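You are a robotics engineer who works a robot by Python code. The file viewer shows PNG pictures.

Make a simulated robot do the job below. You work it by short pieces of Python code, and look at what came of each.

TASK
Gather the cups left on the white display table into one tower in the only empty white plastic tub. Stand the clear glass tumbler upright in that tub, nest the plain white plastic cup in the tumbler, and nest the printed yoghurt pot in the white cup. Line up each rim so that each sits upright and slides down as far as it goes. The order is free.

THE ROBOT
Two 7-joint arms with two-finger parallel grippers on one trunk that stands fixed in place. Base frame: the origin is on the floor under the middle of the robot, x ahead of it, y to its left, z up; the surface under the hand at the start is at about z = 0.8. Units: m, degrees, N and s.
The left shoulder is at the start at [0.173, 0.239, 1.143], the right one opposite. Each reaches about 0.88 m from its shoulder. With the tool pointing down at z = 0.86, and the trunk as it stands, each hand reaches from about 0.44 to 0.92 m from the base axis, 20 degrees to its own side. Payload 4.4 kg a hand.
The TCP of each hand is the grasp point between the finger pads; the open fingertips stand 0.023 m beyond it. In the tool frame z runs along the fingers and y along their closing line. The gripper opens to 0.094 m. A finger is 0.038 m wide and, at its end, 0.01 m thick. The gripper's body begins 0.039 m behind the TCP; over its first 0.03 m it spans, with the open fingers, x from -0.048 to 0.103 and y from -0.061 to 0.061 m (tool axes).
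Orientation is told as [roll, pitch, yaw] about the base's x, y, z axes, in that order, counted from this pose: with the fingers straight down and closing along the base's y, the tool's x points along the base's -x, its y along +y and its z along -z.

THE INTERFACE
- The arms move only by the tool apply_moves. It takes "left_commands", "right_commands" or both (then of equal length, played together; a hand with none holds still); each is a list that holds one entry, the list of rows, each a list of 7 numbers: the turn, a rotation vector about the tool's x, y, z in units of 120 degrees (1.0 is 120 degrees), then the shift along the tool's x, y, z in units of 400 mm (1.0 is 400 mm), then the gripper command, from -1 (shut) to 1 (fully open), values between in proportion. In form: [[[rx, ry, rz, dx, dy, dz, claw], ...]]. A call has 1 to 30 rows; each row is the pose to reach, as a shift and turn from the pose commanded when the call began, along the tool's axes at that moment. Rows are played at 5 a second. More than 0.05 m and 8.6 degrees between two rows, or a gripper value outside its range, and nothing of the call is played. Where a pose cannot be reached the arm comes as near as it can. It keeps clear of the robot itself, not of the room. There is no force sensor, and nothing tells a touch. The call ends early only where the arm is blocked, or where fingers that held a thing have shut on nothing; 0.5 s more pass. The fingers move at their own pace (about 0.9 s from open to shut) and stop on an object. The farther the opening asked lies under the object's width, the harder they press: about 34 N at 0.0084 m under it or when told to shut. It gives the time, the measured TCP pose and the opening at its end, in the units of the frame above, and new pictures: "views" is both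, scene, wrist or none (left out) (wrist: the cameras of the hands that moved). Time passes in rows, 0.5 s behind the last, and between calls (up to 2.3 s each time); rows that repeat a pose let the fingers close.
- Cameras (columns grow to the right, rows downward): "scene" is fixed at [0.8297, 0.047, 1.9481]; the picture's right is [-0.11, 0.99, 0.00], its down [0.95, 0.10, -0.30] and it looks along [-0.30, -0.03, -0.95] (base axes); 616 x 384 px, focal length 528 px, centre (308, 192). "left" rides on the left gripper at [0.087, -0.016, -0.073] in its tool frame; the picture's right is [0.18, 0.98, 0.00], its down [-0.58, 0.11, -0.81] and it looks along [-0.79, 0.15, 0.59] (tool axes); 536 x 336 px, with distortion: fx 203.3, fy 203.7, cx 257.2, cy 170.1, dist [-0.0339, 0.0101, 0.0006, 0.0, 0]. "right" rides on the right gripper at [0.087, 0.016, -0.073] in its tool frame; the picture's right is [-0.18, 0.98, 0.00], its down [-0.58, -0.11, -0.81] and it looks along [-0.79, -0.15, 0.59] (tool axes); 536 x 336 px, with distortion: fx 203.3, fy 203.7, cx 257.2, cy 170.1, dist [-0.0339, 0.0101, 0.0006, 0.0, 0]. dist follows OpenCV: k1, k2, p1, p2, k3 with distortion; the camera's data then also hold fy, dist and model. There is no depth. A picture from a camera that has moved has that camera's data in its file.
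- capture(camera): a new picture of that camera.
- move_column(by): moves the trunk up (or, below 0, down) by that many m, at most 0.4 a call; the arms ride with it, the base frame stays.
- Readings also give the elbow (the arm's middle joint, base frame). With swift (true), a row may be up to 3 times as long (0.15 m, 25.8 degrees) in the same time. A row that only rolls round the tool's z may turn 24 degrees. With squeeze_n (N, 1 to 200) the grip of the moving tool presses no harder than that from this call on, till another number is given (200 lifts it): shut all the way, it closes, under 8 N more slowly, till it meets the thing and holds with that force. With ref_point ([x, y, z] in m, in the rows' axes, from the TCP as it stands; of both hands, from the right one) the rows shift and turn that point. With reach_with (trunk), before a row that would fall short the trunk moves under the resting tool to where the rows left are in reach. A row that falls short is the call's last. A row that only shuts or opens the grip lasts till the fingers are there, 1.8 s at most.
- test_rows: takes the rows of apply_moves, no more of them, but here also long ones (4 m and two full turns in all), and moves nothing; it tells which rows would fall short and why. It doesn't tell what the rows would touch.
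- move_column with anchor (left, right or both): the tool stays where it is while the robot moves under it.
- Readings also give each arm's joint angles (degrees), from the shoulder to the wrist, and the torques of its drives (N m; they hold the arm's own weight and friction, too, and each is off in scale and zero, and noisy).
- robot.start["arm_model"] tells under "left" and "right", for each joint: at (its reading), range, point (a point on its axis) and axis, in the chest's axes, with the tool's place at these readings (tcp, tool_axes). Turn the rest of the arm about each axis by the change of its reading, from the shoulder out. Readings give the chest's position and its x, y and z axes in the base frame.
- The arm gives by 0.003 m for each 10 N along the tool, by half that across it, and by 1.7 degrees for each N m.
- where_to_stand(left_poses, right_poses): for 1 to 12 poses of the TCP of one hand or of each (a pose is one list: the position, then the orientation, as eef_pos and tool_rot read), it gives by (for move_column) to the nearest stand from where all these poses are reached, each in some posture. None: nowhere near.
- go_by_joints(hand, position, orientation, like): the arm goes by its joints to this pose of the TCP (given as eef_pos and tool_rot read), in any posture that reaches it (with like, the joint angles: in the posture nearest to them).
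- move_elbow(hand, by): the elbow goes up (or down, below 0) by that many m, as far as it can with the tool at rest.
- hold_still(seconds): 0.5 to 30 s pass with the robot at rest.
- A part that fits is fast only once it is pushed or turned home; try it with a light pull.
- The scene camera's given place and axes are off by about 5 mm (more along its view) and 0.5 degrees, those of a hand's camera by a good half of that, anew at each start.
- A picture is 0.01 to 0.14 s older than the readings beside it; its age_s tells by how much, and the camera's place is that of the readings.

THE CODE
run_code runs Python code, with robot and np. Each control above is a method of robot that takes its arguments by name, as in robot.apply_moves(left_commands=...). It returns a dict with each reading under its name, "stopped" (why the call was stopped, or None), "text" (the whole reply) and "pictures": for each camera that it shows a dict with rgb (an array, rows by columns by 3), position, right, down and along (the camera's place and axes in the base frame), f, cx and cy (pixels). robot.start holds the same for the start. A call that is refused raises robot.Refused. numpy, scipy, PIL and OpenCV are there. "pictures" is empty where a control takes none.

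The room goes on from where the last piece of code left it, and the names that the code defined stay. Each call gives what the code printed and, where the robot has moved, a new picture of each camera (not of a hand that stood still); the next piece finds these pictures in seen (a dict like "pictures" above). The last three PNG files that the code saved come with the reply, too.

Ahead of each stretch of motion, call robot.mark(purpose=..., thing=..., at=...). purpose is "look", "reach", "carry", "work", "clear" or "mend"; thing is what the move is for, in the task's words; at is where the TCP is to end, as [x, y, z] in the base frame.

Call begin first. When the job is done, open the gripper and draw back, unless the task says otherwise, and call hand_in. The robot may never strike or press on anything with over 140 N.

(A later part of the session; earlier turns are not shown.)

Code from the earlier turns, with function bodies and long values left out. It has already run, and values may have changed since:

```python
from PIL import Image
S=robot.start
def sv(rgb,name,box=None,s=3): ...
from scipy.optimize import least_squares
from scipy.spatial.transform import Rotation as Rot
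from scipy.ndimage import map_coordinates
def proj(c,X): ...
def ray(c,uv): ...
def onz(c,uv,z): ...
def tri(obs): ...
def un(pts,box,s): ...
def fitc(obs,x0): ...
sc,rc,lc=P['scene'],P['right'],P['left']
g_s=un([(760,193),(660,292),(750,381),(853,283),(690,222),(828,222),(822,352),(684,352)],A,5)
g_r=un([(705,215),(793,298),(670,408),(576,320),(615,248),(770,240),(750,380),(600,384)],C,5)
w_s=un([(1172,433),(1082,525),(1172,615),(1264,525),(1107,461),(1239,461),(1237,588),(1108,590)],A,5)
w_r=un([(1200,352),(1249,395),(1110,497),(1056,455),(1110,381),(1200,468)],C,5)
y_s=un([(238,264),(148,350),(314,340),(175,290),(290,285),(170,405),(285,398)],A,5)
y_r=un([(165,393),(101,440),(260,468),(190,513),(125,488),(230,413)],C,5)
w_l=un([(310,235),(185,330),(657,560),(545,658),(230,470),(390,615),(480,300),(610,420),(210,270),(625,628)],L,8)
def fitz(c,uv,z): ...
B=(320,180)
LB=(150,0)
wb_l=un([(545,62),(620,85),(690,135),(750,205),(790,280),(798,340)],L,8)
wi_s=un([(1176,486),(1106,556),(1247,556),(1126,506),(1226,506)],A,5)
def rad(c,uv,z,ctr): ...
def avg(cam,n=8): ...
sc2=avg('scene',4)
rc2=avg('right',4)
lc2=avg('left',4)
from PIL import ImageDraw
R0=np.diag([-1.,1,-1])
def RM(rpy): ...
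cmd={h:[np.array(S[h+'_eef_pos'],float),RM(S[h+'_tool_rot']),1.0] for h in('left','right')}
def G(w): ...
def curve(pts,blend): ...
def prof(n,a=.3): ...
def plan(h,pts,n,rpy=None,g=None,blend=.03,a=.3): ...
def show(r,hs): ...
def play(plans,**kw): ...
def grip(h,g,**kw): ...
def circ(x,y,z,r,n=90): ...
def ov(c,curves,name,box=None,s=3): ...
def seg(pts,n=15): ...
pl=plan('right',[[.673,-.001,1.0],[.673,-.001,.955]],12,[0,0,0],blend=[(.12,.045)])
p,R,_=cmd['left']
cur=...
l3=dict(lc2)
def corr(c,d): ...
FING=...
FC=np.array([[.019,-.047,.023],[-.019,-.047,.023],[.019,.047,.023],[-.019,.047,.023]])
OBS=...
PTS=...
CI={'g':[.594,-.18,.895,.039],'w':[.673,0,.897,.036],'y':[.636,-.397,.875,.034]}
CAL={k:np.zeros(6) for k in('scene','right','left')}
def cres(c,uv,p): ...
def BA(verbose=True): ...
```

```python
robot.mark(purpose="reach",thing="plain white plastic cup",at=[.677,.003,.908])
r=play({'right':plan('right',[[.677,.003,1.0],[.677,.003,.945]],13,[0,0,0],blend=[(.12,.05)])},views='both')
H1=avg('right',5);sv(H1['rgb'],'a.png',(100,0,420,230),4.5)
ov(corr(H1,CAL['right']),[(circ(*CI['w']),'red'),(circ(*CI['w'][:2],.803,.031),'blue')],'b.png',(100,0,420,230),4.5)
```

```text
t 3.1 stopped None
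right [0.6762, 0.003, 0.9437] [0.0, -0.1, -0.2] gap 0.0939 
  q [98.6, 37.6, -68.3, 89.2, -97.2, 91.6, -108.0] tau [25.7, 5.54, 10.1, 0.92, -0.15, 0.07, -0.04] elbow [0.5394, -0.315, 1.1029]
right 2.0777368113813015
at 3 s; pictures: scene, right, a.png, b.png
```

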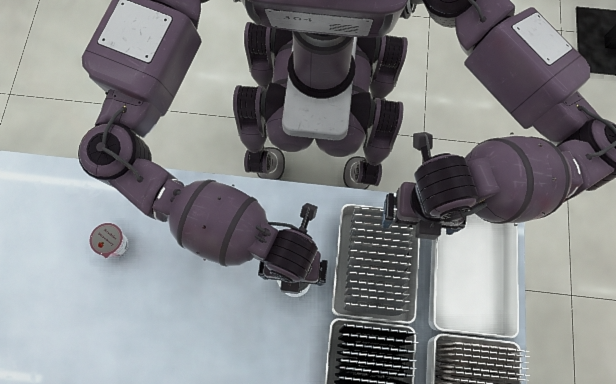

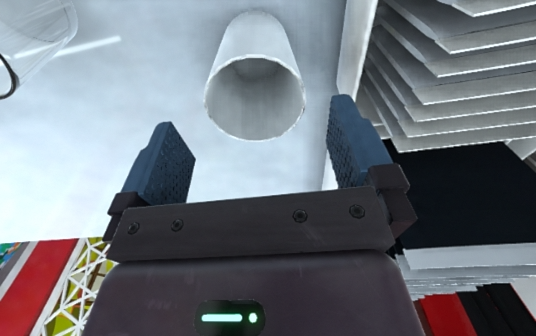

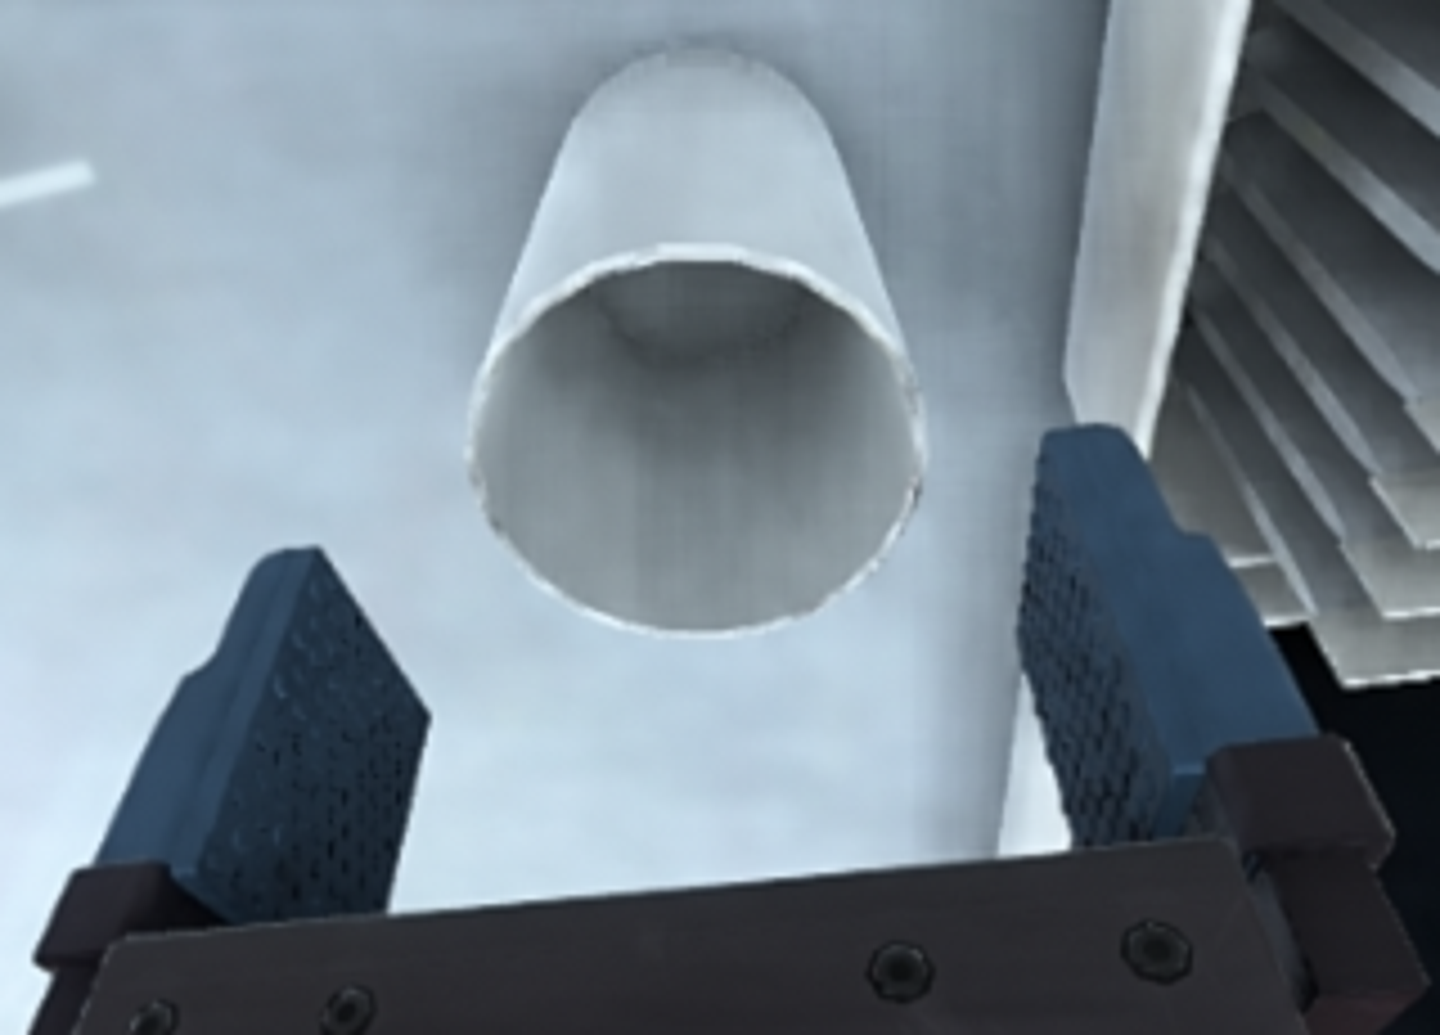

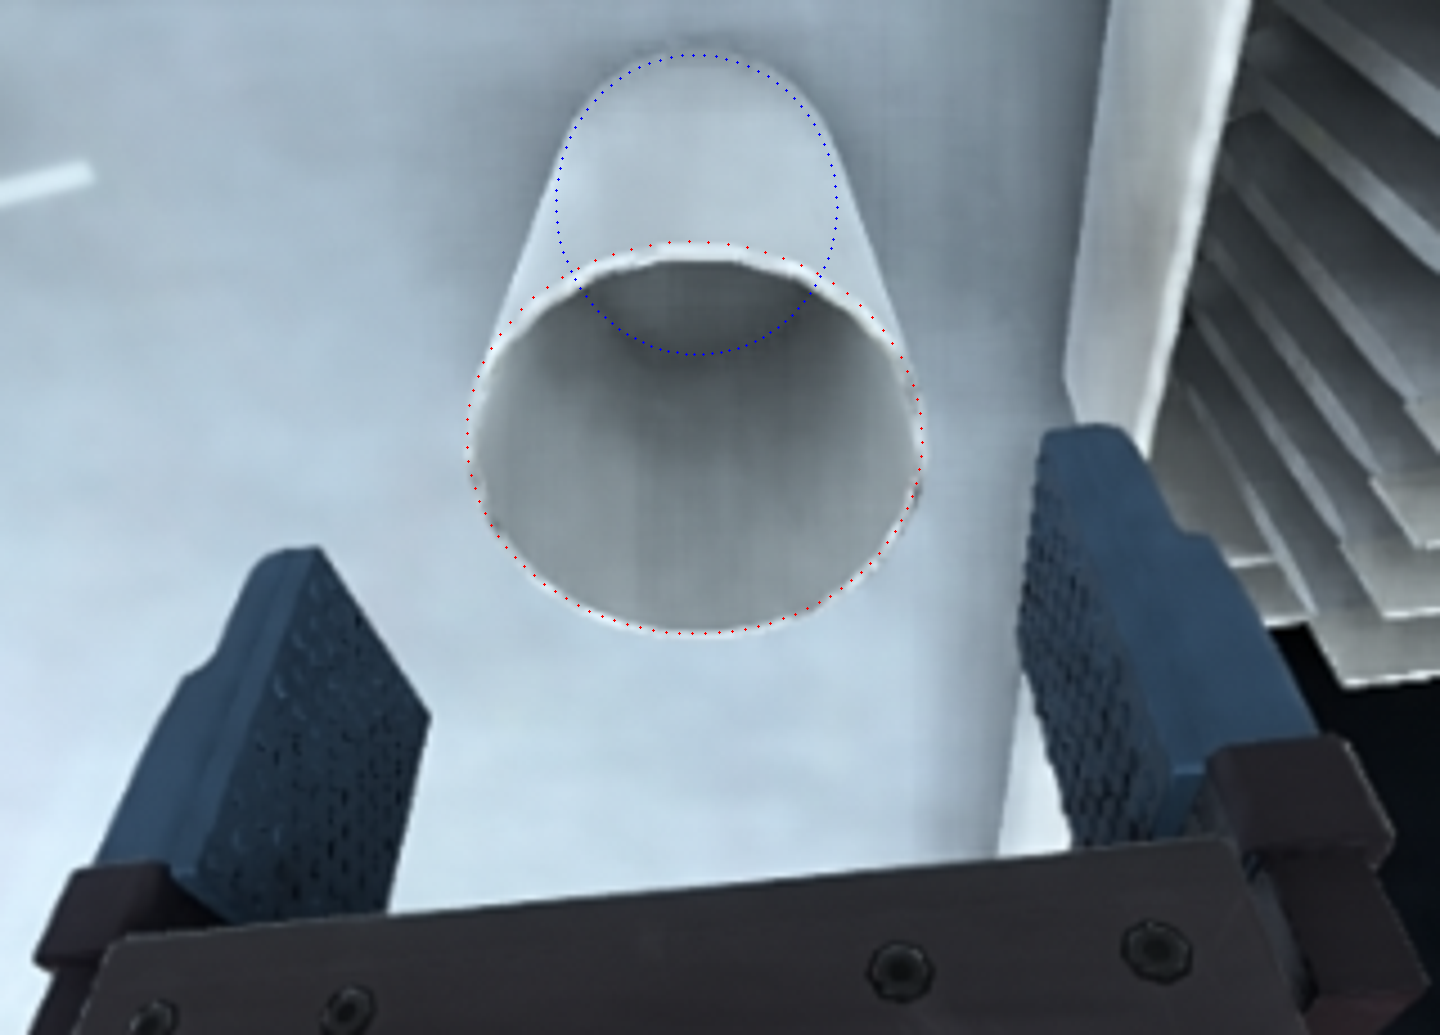

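```python
def ridge(c,h,p,sign,w=3,n=48,keep=None,minc=6):
    cc=corr(c,CAL[h]);g=np.asarray(c['rgb'],float).mean(2);out=[]
    for t in np.linspace(0,2*np.pi,n,endpoint=False):
        if keep and not keep(np.degrees(t)): continue
        f=lambda t:proj(cc,[p[0]+p[3]*np.cos(t),p[1]+p[3]*np.sin(t),p[2]])[0]
        a=f(t);d=f(t+1e-3)-a;d/=np.linalg.norm(d);nr=np.array([-d[1],d[0]])
        s=np.linspace(-w,w,int(20*w)+1);uv=a+s[:,None]*nr
        if uv.min()<1 or uv[:,0].max()>g.shape[1]-2 or uv[:,1].max()>g.shape[0]-2: continue
        v=sign*map_coordinates(g,[uv[:,1],uv[:,0]],order=3);i=v.argmax()
        if 0<i<len(s)-1 and v[i]-max(v[:i].min(),v[i:].min())>minc: out.append(uv[i])
    return np.array(out)
w_h=un([(700,251),(610,265),(535,308),(487,378),(471,450),(495,526),(545,587),(620,625),(700,635),(790,620),(865,572),(912,503),(918,420),(880,335),(800,273)],(100,0),4.5)
OBS.append(('w','right',H1,w_h,.5))
g_h=ridge(H1,'right',CI['g'],-1,w=4,n=90,minc=30);print(len(g_h))
OBS.append(('g','right',H1,g_h,1.0))
OBS[0]=('g','scene',sc2,ridge(sc2,'scene',CI['g'],-1),.3);OBS[1]=('g','right',rc2,ridge(rc2,'right',CI['g'],-1),.3)
BA()
h=corr(H1,CAL['right'])
wb=un([(700,45),(640,60),(595,95),(760,60),(805,98),(572,125),(828,130)],(100,0),4.5)
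wi=un([(610,320),(650,355),(690,364),(760,350),(800,315)],(100,0),4.5)
for z in(.798,.80,.802,.804,.806):
    print(z,rad(h,wb,z,CI['w'][:2]),rad(h,wi,z,CI['w'][:2]),rad(corr(lc,CAL['left']),wb_l,z,CI['w'][:2]),rad(corr(sc,CAL['scene']),wi_s,z,CI['w'][:2]))
gi=un([(290,545),(330,563),(420,570),(455,565),(590,462),(440,160),(340,182),(260,240)],(260,42),13)
for z in(.802,.806,.81,.814): print(z,rad(corr(rc2,CAL['right']),gi,z,CI['g'][:2]))
ov(h,[(circ(*CI['g']),'red'),(circ(*CI['g'][:2],.801,.0345),'blue')],'a.png',(0,0,130,110),9)
```

```text
17
fing right [-0.  -1.   1.   0.2 -0.4 -0.7 -0.2  2.4]
fing left [ 0.5 -1.8  0.5  2.3  0.2 -0.7 -1.2  0.2]
g scene 48 rms 0.13 mean 0.04
g right 48 rms 0.21 mean -0.06
w scene 8 rms 0.29 mean -0.26
w right 6 rms 0.36 mean 0.1
w left 10 rms 0.21 mean -0.06
y scene 7 rms 0.21 mean 0.03
y right 6 rms 0.24 mean -0.06
w right 15 rms 0.24 mean 0.07
g right 17 rms 0.48 mean 0.07
scene [-2.1   1.68 -0.39 -0.26  0.09 -0.1 ]
right [ 3.31 -0.12 -3.11 -0.03  0.14  0.18]
left [ 1.56 -1.8   4.31 -0.38 -0.02 -0.25]
g [ 0.5989 -0.1796  0.8892  0.0388] sd mm [0.7 0.7 0.7 0.1]
w [0.6784 0.0028 0.8946 0.0358] sd mm [0.8 0.4 1.  0.2]
y [ 0.642  -0.3983  0.866   0.0343] sd mm [1.4 1.3 1.9 0.3]
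0.798 [32.3 32.  31.8 32.4 32.2 32.2 32.6] [32.4 35.3 35.6 35.3 33.6] [32.8 30.6 28.7 28.1 30.  31.6] [31.  31.2 30.  31.9 30.5]
0.8 [32.9 32.4 32.1 32.9 32.5 32.4 32.8] [31.5 34.2 34.4 34.2 32.7] [33.2 31.5 29.9 29.3 30.8 32. ] [30.7 31.1 30.  31.6 30.2]
0.802 [33.4 32.9 32.5 33.3 32.8 32.6 33. ] [30.6 33.1 33.3 33.1 31.9] [33.7 32.4 31.  30.4 31.6 32.4] [30.4 31.  30.  31.3 30. ]
0.804 [33.9 33.4 32.8 33.8 33.2 32.8 33.2] [29.8 32.1 32.1 32.1 31.1] [34.2 33.3 32.1 31.5 32.5 32.9] [30.  30.9 30.  31.  29.8]
0.806 [34.5 33.9 33.2 34.3 33.5 33.  33.4] [28.9 31.  31.  31.1 30.3] [34.8 34.2 33.3 32.6 33.4 33.4] [29.7 30.8 30.  30.7 29.6]
0.802 [36.1 36.6 37.3 37.8 36.2 30.7 31.  31.9]
0.806 [34.3 34.5 34.8 35.3 34.3 32.5 32.8 33.4]
0.81 [32.5 32.4 32.3 32.7 32.5 34.2 34.7 34.9]
0.814 [30.8 30.3 29.8 30.2 30.8 36.  36.5 36.5]
at 3 s; pictures: a.png
```

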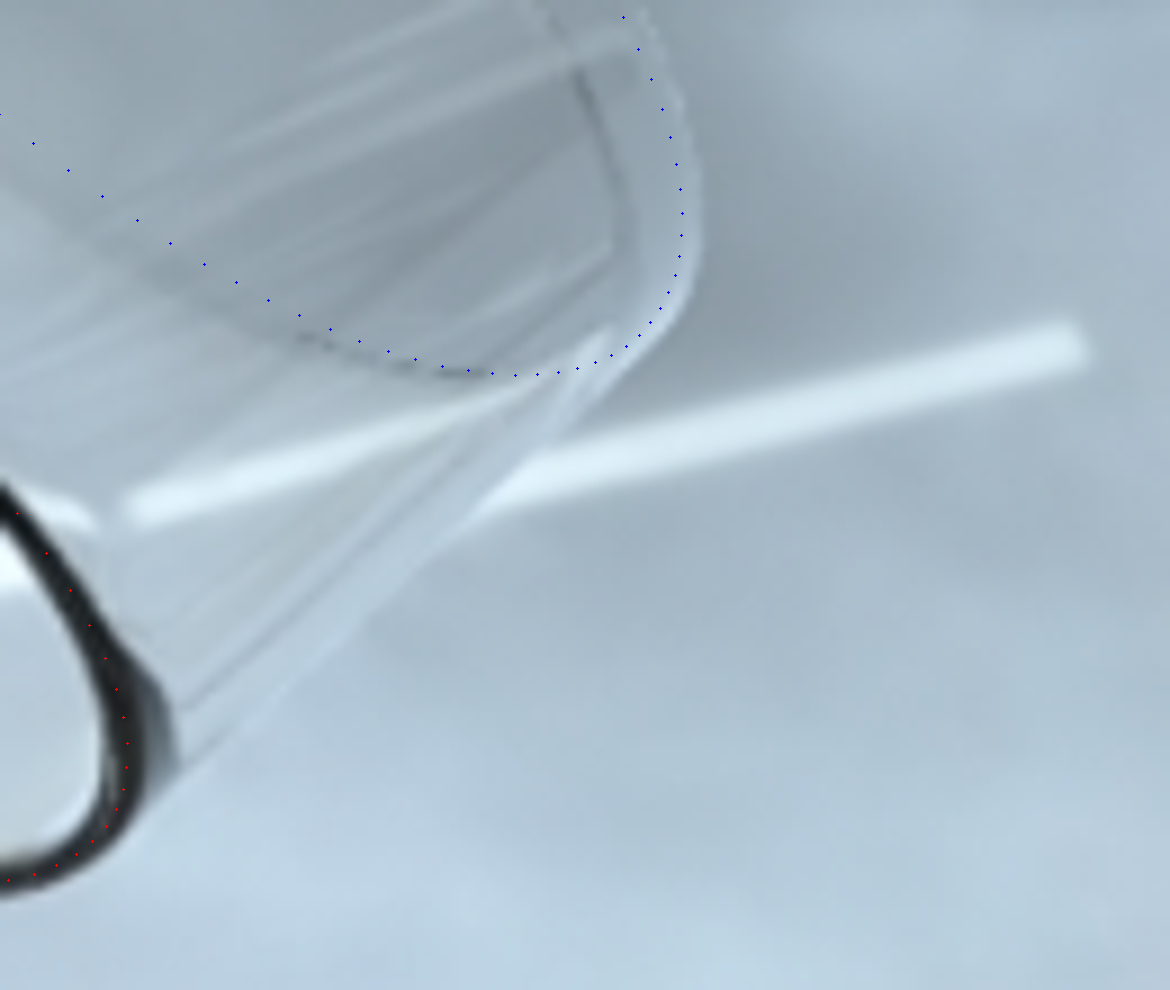

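```python
r=play({'right':plan('right',[[.679,.0028,.9098]],5,g=G(.086))})
r=grip('right',-1,squeeze_n=8,views='wrist')
H2=avg('right',4)
ov(corr(H2,CAL['right']),[(circ(*CI['w']),'red'),(circ(*CI['w'][:2],.803,.033),'blue')],'b.png',(100,0,420,230),4.5)
```

```text
t 4.4 stopped None
right [0.678, 0.002, 0.9099] [0.0, 0.0, -0.1] gap 0.0861 
  q [96.3, 36.4, -70.0, 87.7, -99.5, 89.0, -108.8] tau [25.92, 5.55, 9.91, 1.68, -0.16, 0.06, -0.1] elbow [0.5369, -0.3123, 1.0831]
t 6.0 stopped None
right [0.678, 0.0019, 0.91] [-0.1, 0.0, -0.1] gap 0.0722 
  q [96.3, 36.4, -70.0, 87.7, -99.5, 89.0, -108.8] tau [26.35, 5.59, 9.89, 0.83, -0.1, 0.18, -0.06] elbow [0.5369, -0.3137, 1.0843]
right 2.6096422072912615
at 6 s; pictures: scene, right, b.png
```

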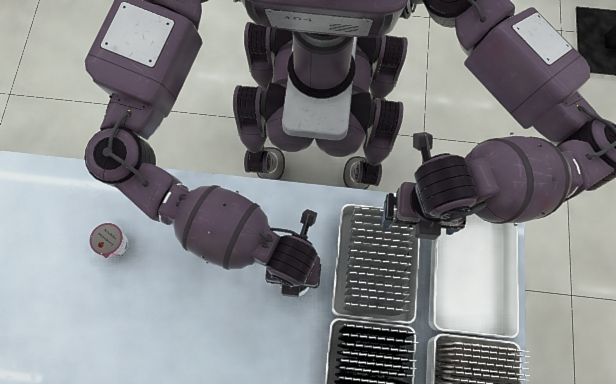

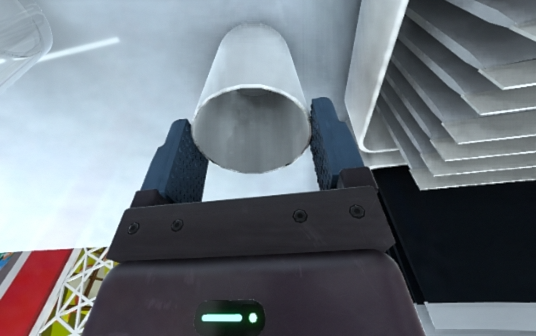

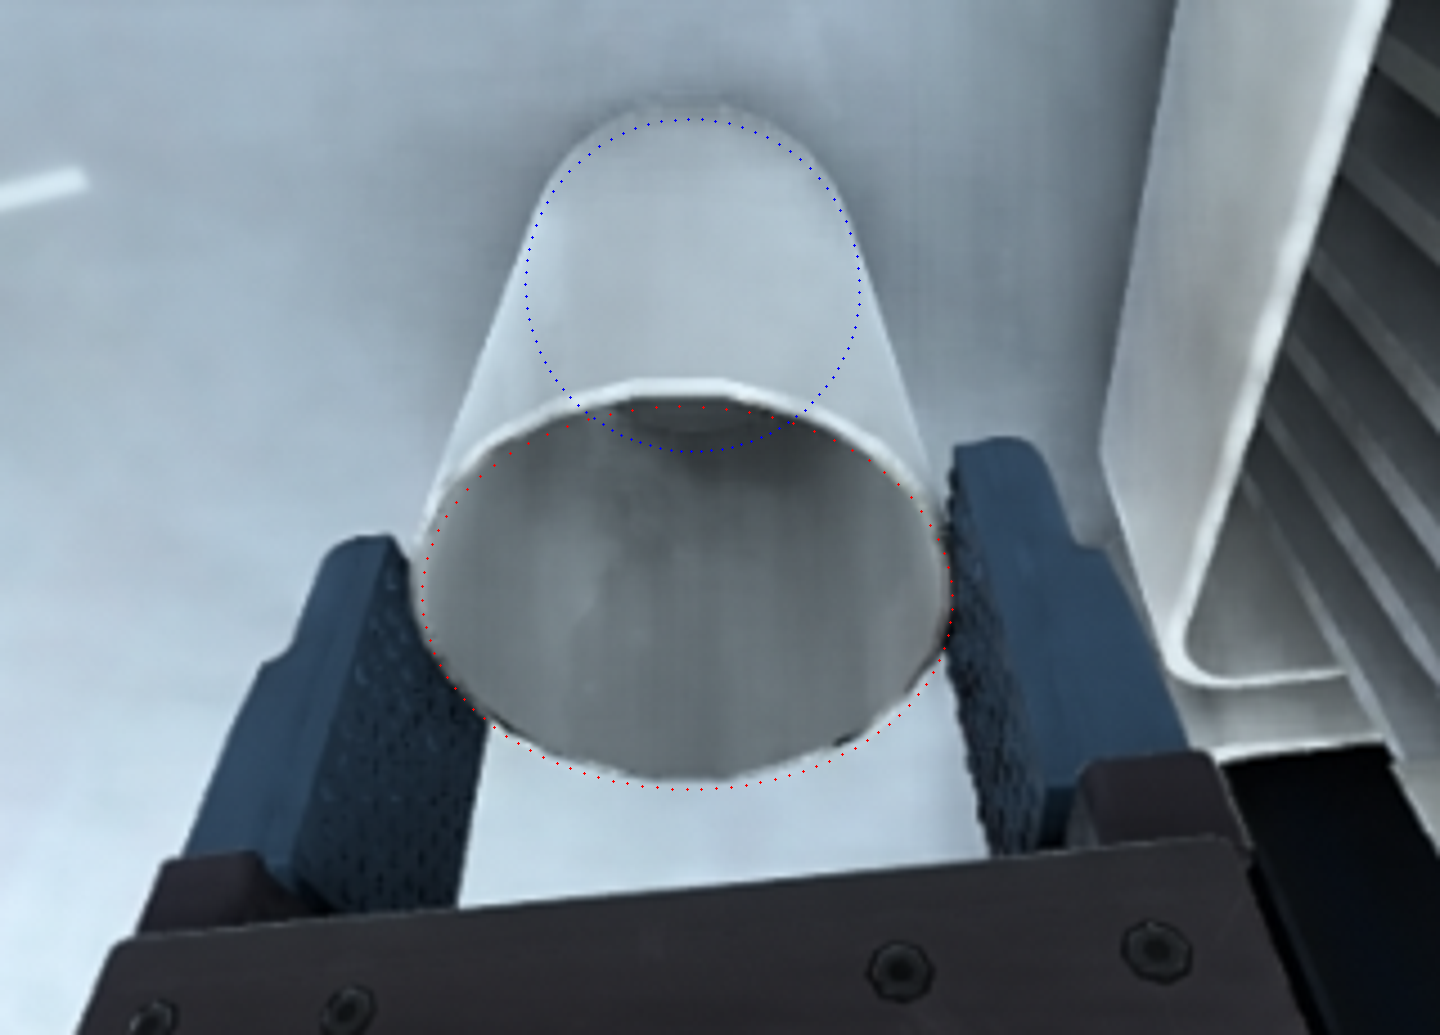

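```python
robot.mark(purpose="carry",thing="plain white plastic cup",at=[.601,-.18,.916])
pl=plan('right',[[.679,.0028,1.04],[.601,-.1796,1.04],[.601,-.1796,1.015]],13,blend=[(.10,.10),(.06,.022)])
r=play({'right':pl},views='wrist')
H3=avg('right',5);p=np.array(r['right_eef_pos'])
ov(corr(H3,CAL['right']),[(circ(*CI['g']),'red'),(circ(p[0]-.002,p[1],p[2]-.0154,.0358),'green'),(circ(p[0]-.002,p[1],p[2]-.107,.033),'blue')],'b.png',(150,0,370,190),6)
```

```text
t 9.0 stopped None
right [0.601, -0.1784, 1.015] [0.0, -0.1, -0.1] gap 0.0722 
  q [92.0, 67.8, -58.6, 116.7, -87.8, 95.0, -110.2] tau [19.58, 6.63, 9.25, -1.14, -0.11, 0.19, -0.06] elbow [0.4533, -0.4905, 1.1434]
right 4.091667234682765
at 9 s; pictures: scene, right, b.png
```

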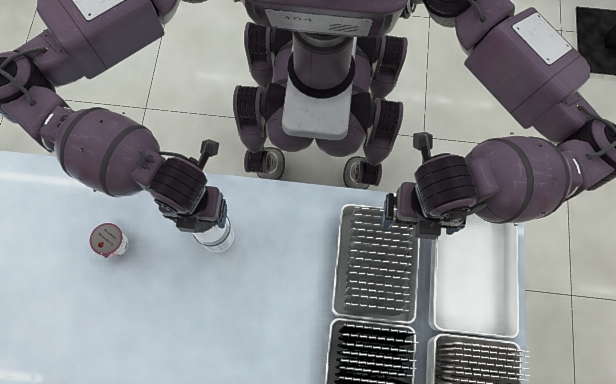

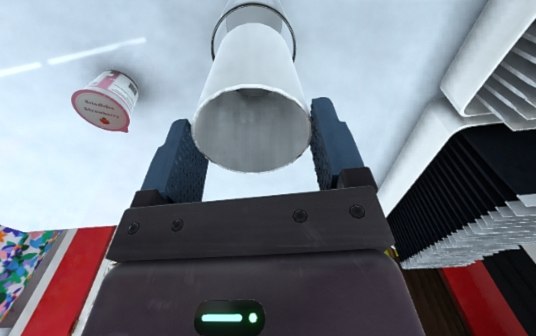

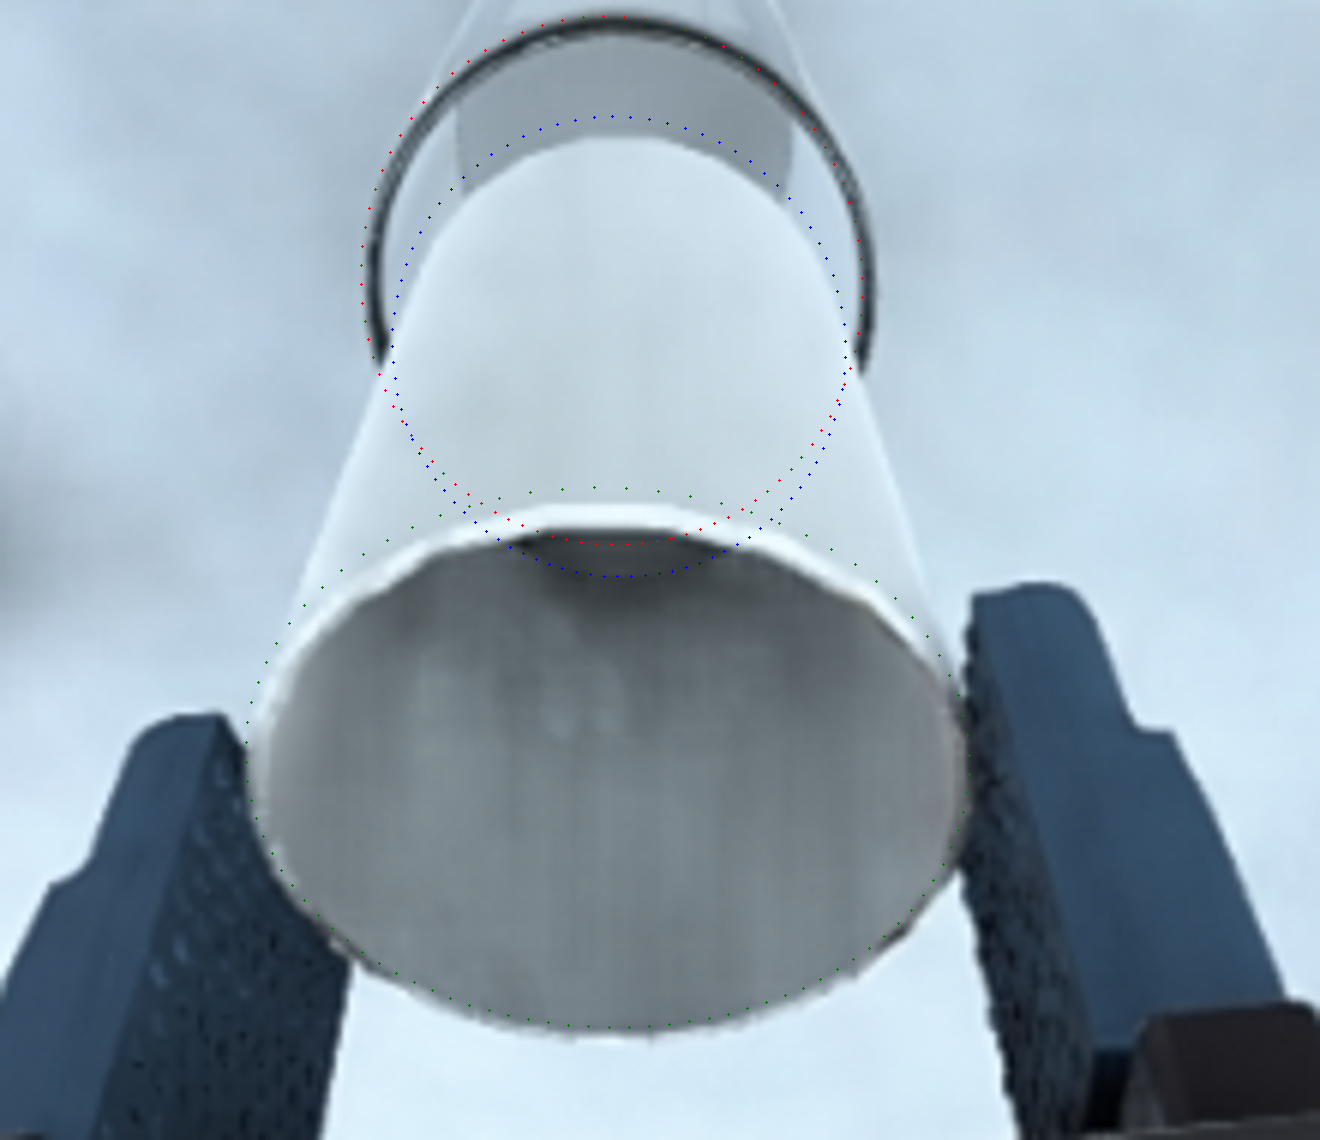

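```python
for H in (H1,H2,H3): print(H['position'],H['along'],H['right'])
print(r['pictures']['right']['position'])
h=corr(H3,CAL['right'])
g3=ridge(H3,'right',CI['g'],-1,w=4,n=72,minc=40);print(len(g3))
print('glass',fitz(h,g3,.8892))
w3=un([(610,516),(500,528),(420,553),(335,612),(280,685),(258,770),(285,870),(365,962),(470,1015),(600,1037),(740,1018),(850,970),(935,892),(955,720),(900,618),(800,555),(700,522)],(150,0),6)
for dz in(.013,.0154,.018): print('cup rim',dz,fitz(h,w3,p[2]-dz))
wb3=un([(615,135),(550,146),(500,168),(465,197),(435,242),(680,145),(735,170),(780,203),(808,245)],(150,0),6)
print('cup base',fitz(h,wb3,p[2]-.107),p)
sv(H3['rgb'],'a.png',(60,55,150,145),12)
```

```text
[0.5905 0.0175 1.0174] [ 0.7925 -0.1497 -0.5912] [0.1862 0.9825 0.0008]
[0.5906 0.0185 0.9818] [ 0.7918 -0.1492 -0.5923] [ 0.1851  0.9828 -0.0002]
[ 0.5156 -0.1625  1.0875] [ 0.7922 -0.1507 -0.5915] [ 0.1856  0.9827 -0.0018]
[ 0.5156 -0.1625  1.0875]
34
glass (array([ 0.6002, -0.1786,  0.0389]), np.float64(0.0027))
cup rim 0.013 (array([ 0.5988, -0.1779,  0.0347]), np.float64(0.0005))
cup rim 0.0154 (array([ 0.6011, -0.1784,  0.0356]), np.float64(0.0005))
cup rim 0.018 (array([ 0.6037, -0.179 ,  0.0367]), np.float64(0.0006))
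cup base (array([ 0.5998, -0.1782,  0.0318]), np.float64(0.0003)) [ 0.601  -0.1784  1.015 ]
at 9 s; pictures: a.png
```

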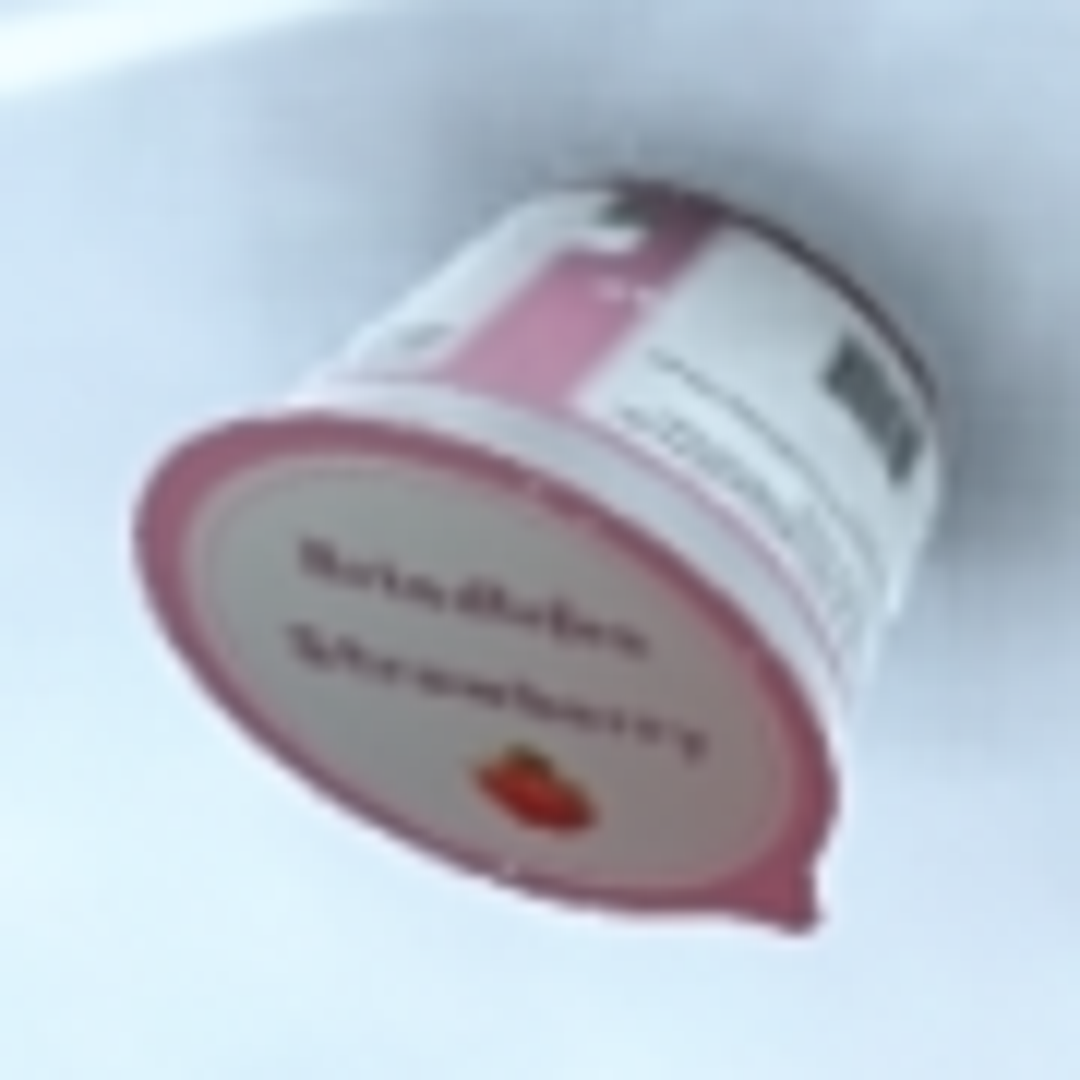

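```python
y3=un([(310,413),(200,432),(135,520),(165,620),(260,728),(400,832),(560,898),(680,912),(838,800),(805,680),(700,570),(560,480),(430,430)],(60,55),12)
OBS.append(('y','right',H3,y3,.7))
print(fitz(h,y3,.866))
r=play({'right':plan('right',[[.6007,-.1793,.916]],11,a=.4)},views='wrist')
H4=avg('right',5);p=np.array(r['right_eef_pos'])
ov(corr(H4,CAL['right']),[(circ(*CI['g']),'red'),(circ(p[0],p[1],p[2]-.0154,.0358),'green')],'b.png',(150,0,370,190),6)
```

```text
(array([ 0.6426, -0.3961,  0.0339]), np.float64(0.0009))
t 11.5 stopped None
right [0.5996, -0.1783, 0.9173] [0.0, -0.1, -0.2] gap 0.0723 
  q [84.4, 65.3, -64.1, 115.8, -97.8, 87.3, -110.8] tau [17.18, 8.65, 7.38, 0.27, -0.25, 0.21, -0.14] elbow [0.4471, -0.4878, 1.1]
right 5.695912611234176
at 12 s; pictures: scene, right, b.png
```

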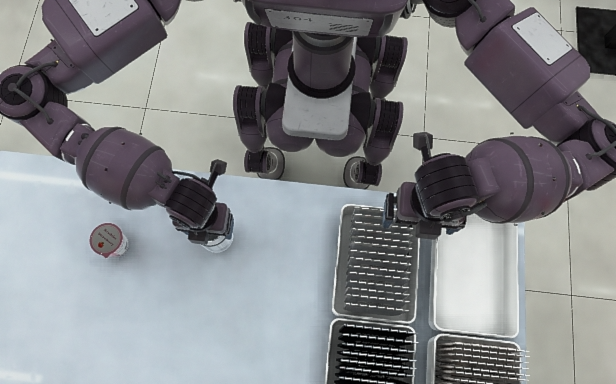

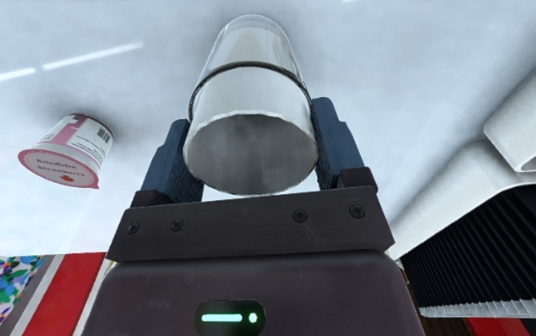

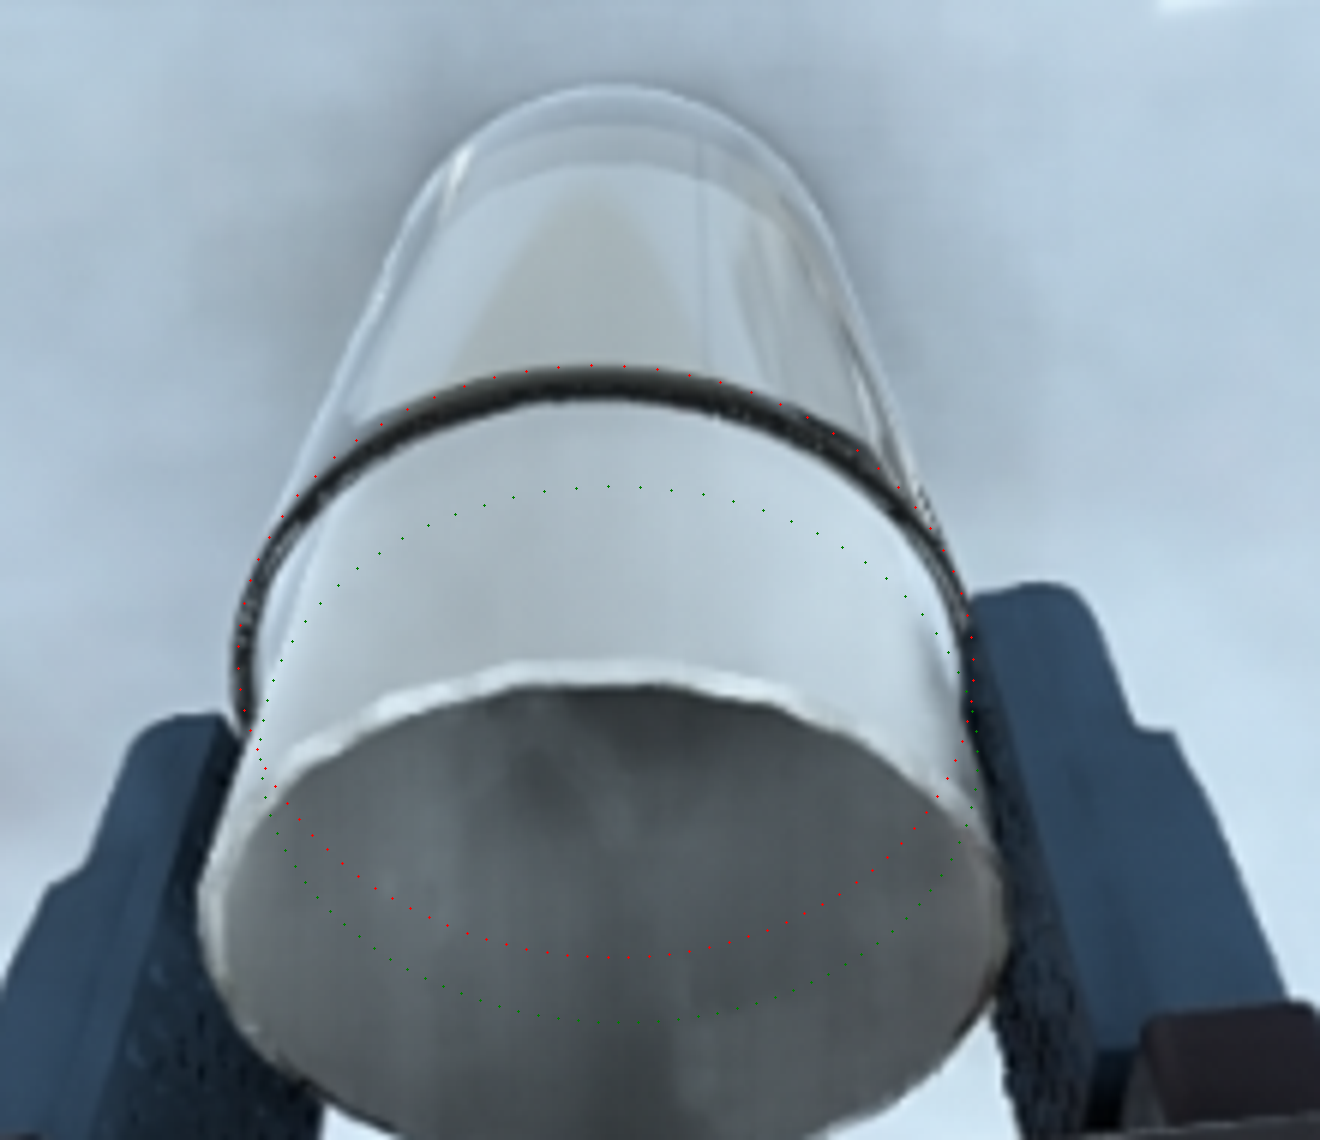

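```python
h=corr(H4,CAL['right'])
g4=un([(610,384),(500,396),(400,437),(310,508),(258,590),(243,670),(720,400),(820,445),(900,510),(955,595)],(150,0),6)
print('glass',fitz(h,g4,.8892))
w4=un([(610,673),(510,677),(400,706),(300,765),(235,845),(210,920),(245,1025),(330,1100),(690,677),(780,700),(870,745),(950,805),(1003,920),(975,1015),(900,1098)],(150,0),6)
for z in(.912,.914,.916,.918): print(z,fitz(h,w4,z))
wb4=un([(615,161),(550,168),(500,188),(470,210),(690,172),(740,192),(775,218)],(150,0),6)
gi4=un([(615,123),(550,132),(500,153),(690,135),(735,160)],(150,0),6)
gb4=un([(615,84),(540,96),(480,130),(435,175),(400,230),(690,98),(760,143),(810,198),(835,240)],(150,0),6)
c0=fitz(h,g4,.8892)[0][:2]
for z in(.818,.822,.826): print('wb',z,rad(h,wb4,z,c0))
for z in(.806,.81,.814): print('gi',z,rad(h,gi4,z,c0))
for z in(.798,.802,.806): print('gb',z,rad(h,gb4,z,c0))
a=H4['rgb'];sv(np.clip((a-120)*2.4,0,255),'a.png',(195,0,310,80),12)
sv(a,'b.png',(160,0,350,210),5.5)
```

```text
glass (array([ 0.6006, -0.1798,  0.0388]), np.float64(0.0002))
0.912 (array([ 0.6147, -0.1826,  0.0413]), np.float64(0.0005))
0.914 (array([ 0.6122, -0.1821,  0.0403]), np.float64(0.0005))
0.916 (array([ 0.6097, -0.1815,  0.0392]), np.float64(0.0004))
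0.918 (array([ 0.6072, -0.1809,  0.0382]), np.float64(0.0004))
wb 0.818 [32.  32.2 32.4 32.3 32.3 32.8 32.9]
wb 0.822 [33.3 33.4 33.4 33.2 33.5 33.8 33.8]
wb 0.826 [34.6 34.7 34.5 34.2 34.8 35.  34.8]
gi 0.806 [32.4 32.5 32.7 32.6 32.4]
gi 0.81 [33.6 33.6 33.7 33.7 33.4]
gi 0.814 [34.8 34.8 34.7 34.9 34.5]
gb 0.798 [34.4 34.5 34.5 34.7 35.4 34.3 34.  34.5 35.2]
gb 0.802 [35.5 35.6 35.3 35.2 35.6 35.4 34.9 35.  35.4]
gb 0.806 [36.6 36.6 36.1 35.8 35.8 36.5 35.7 35.5 35.7]
at 12 s; pictures: a.png, b.png
```

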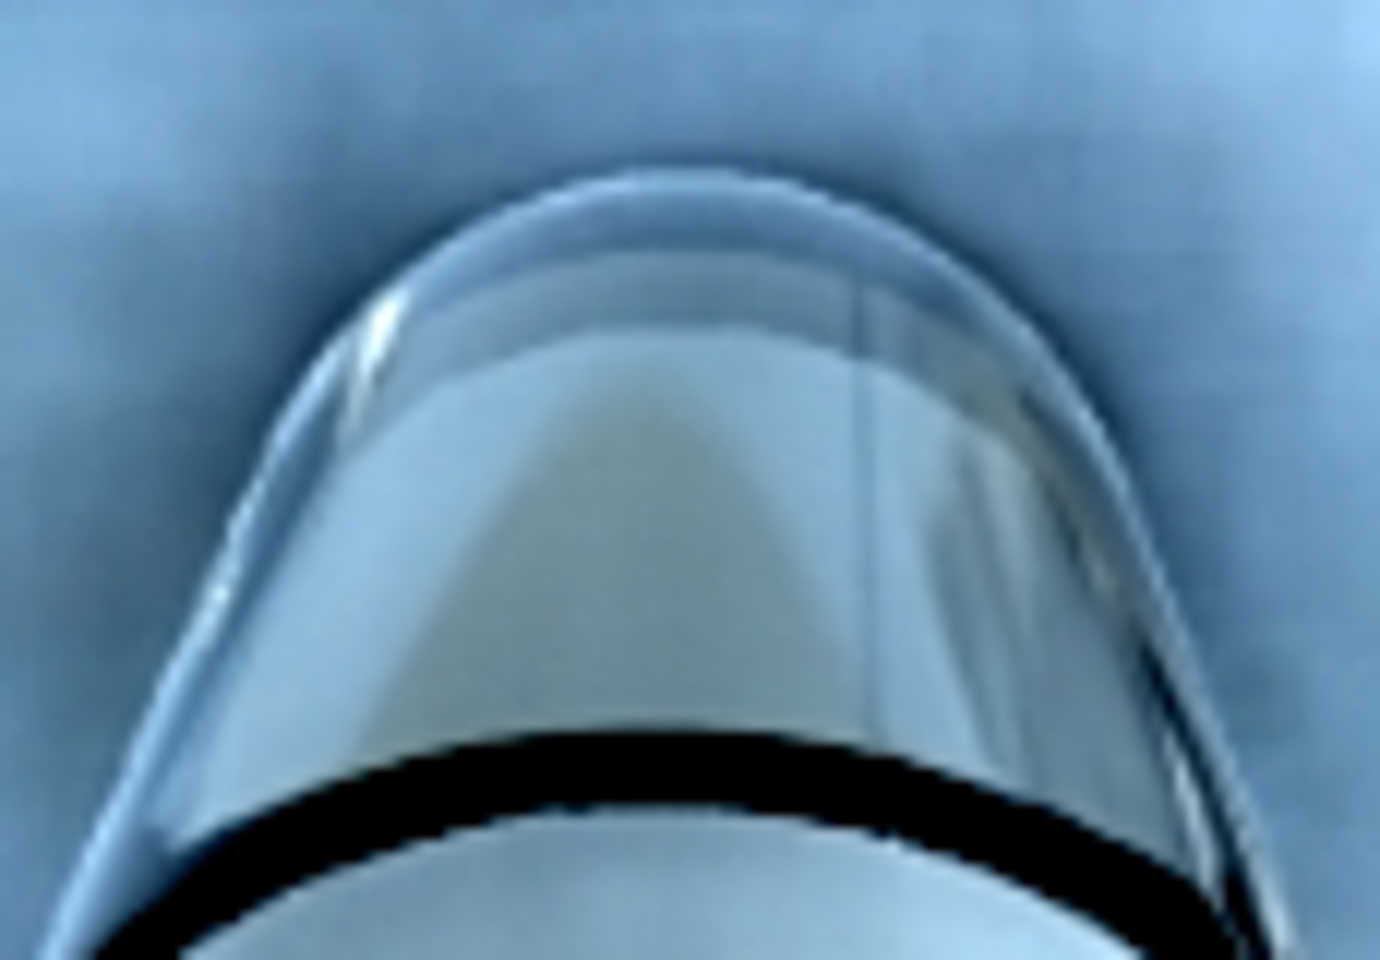

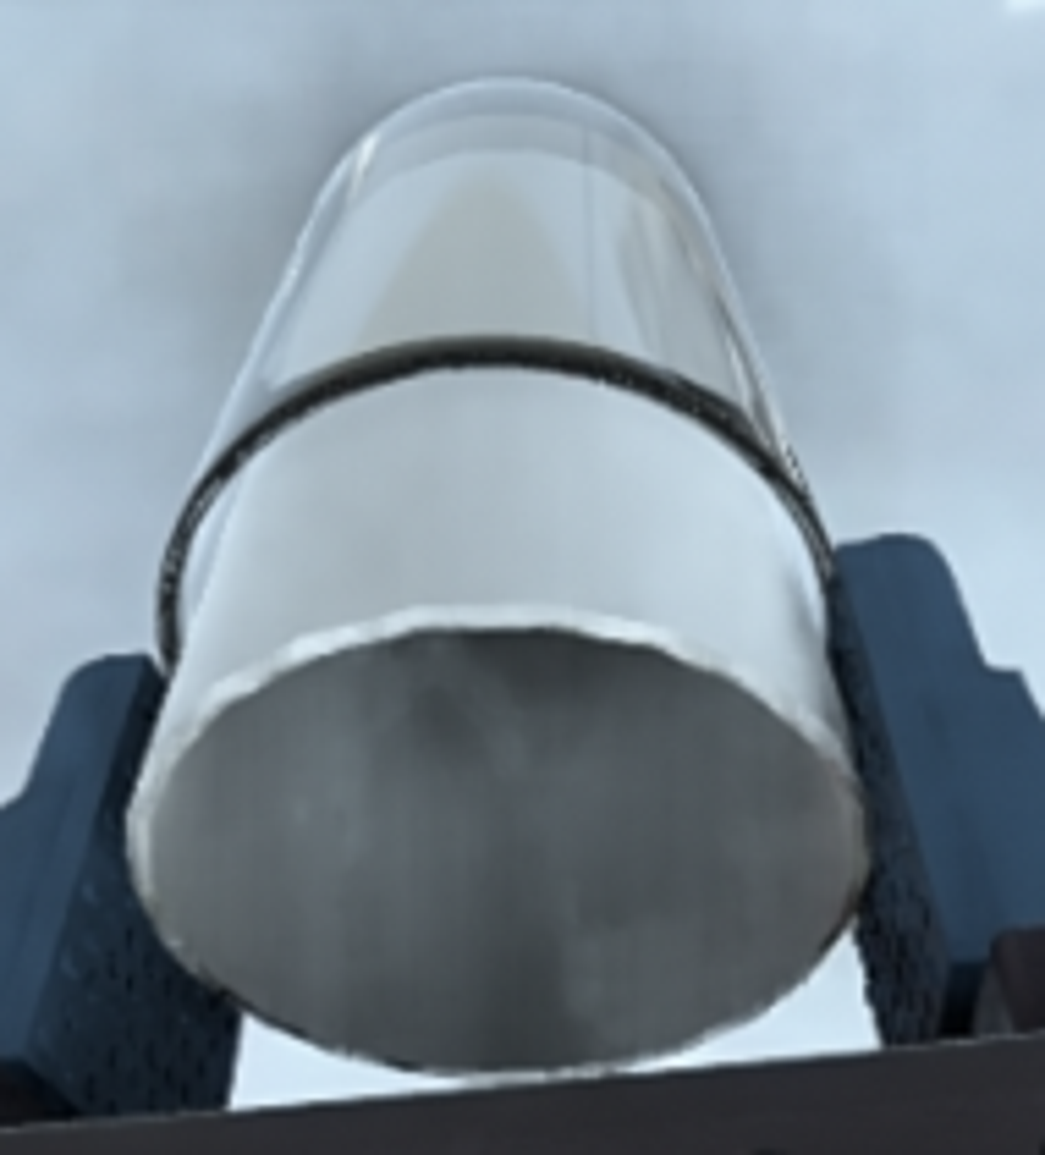

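```python
robot.mark(purpose="clear",thing="plain white plastic cup",at=[.6007,-.1793,.916])
r=grip('right',1.0,views='wrist')
H5=avg('right',5);h=corr(H5,CAL['right'])
ov(h,[(circ(.6006,-.1798,.8892,.0388),'red'),(circ(.6007,-.1794,.9232,.0356),'green')],'b.png',(160,0,350,210),5.5)
ov(h,[(circ(*CI['y']),'blue')],'a.png',(5,100,125,200),10)
```

```text
t 12.7 stopped None
right [0.6004, -0.1799, 0.916] [0.0, 0.2, 0.1] gap 0.0938 
  q [84.3, 65.2, -64.2, 115.8, -97.9, 87.2, -111.1] tau [19.91, 7.39, 9.55, 0.64, -0.06, 0.19, -0.07] elbow [0.4471, -0.4878, 1.1]
right 4.162833506006592
at 13 s; pictures: scene, right, b.png, a.png
```

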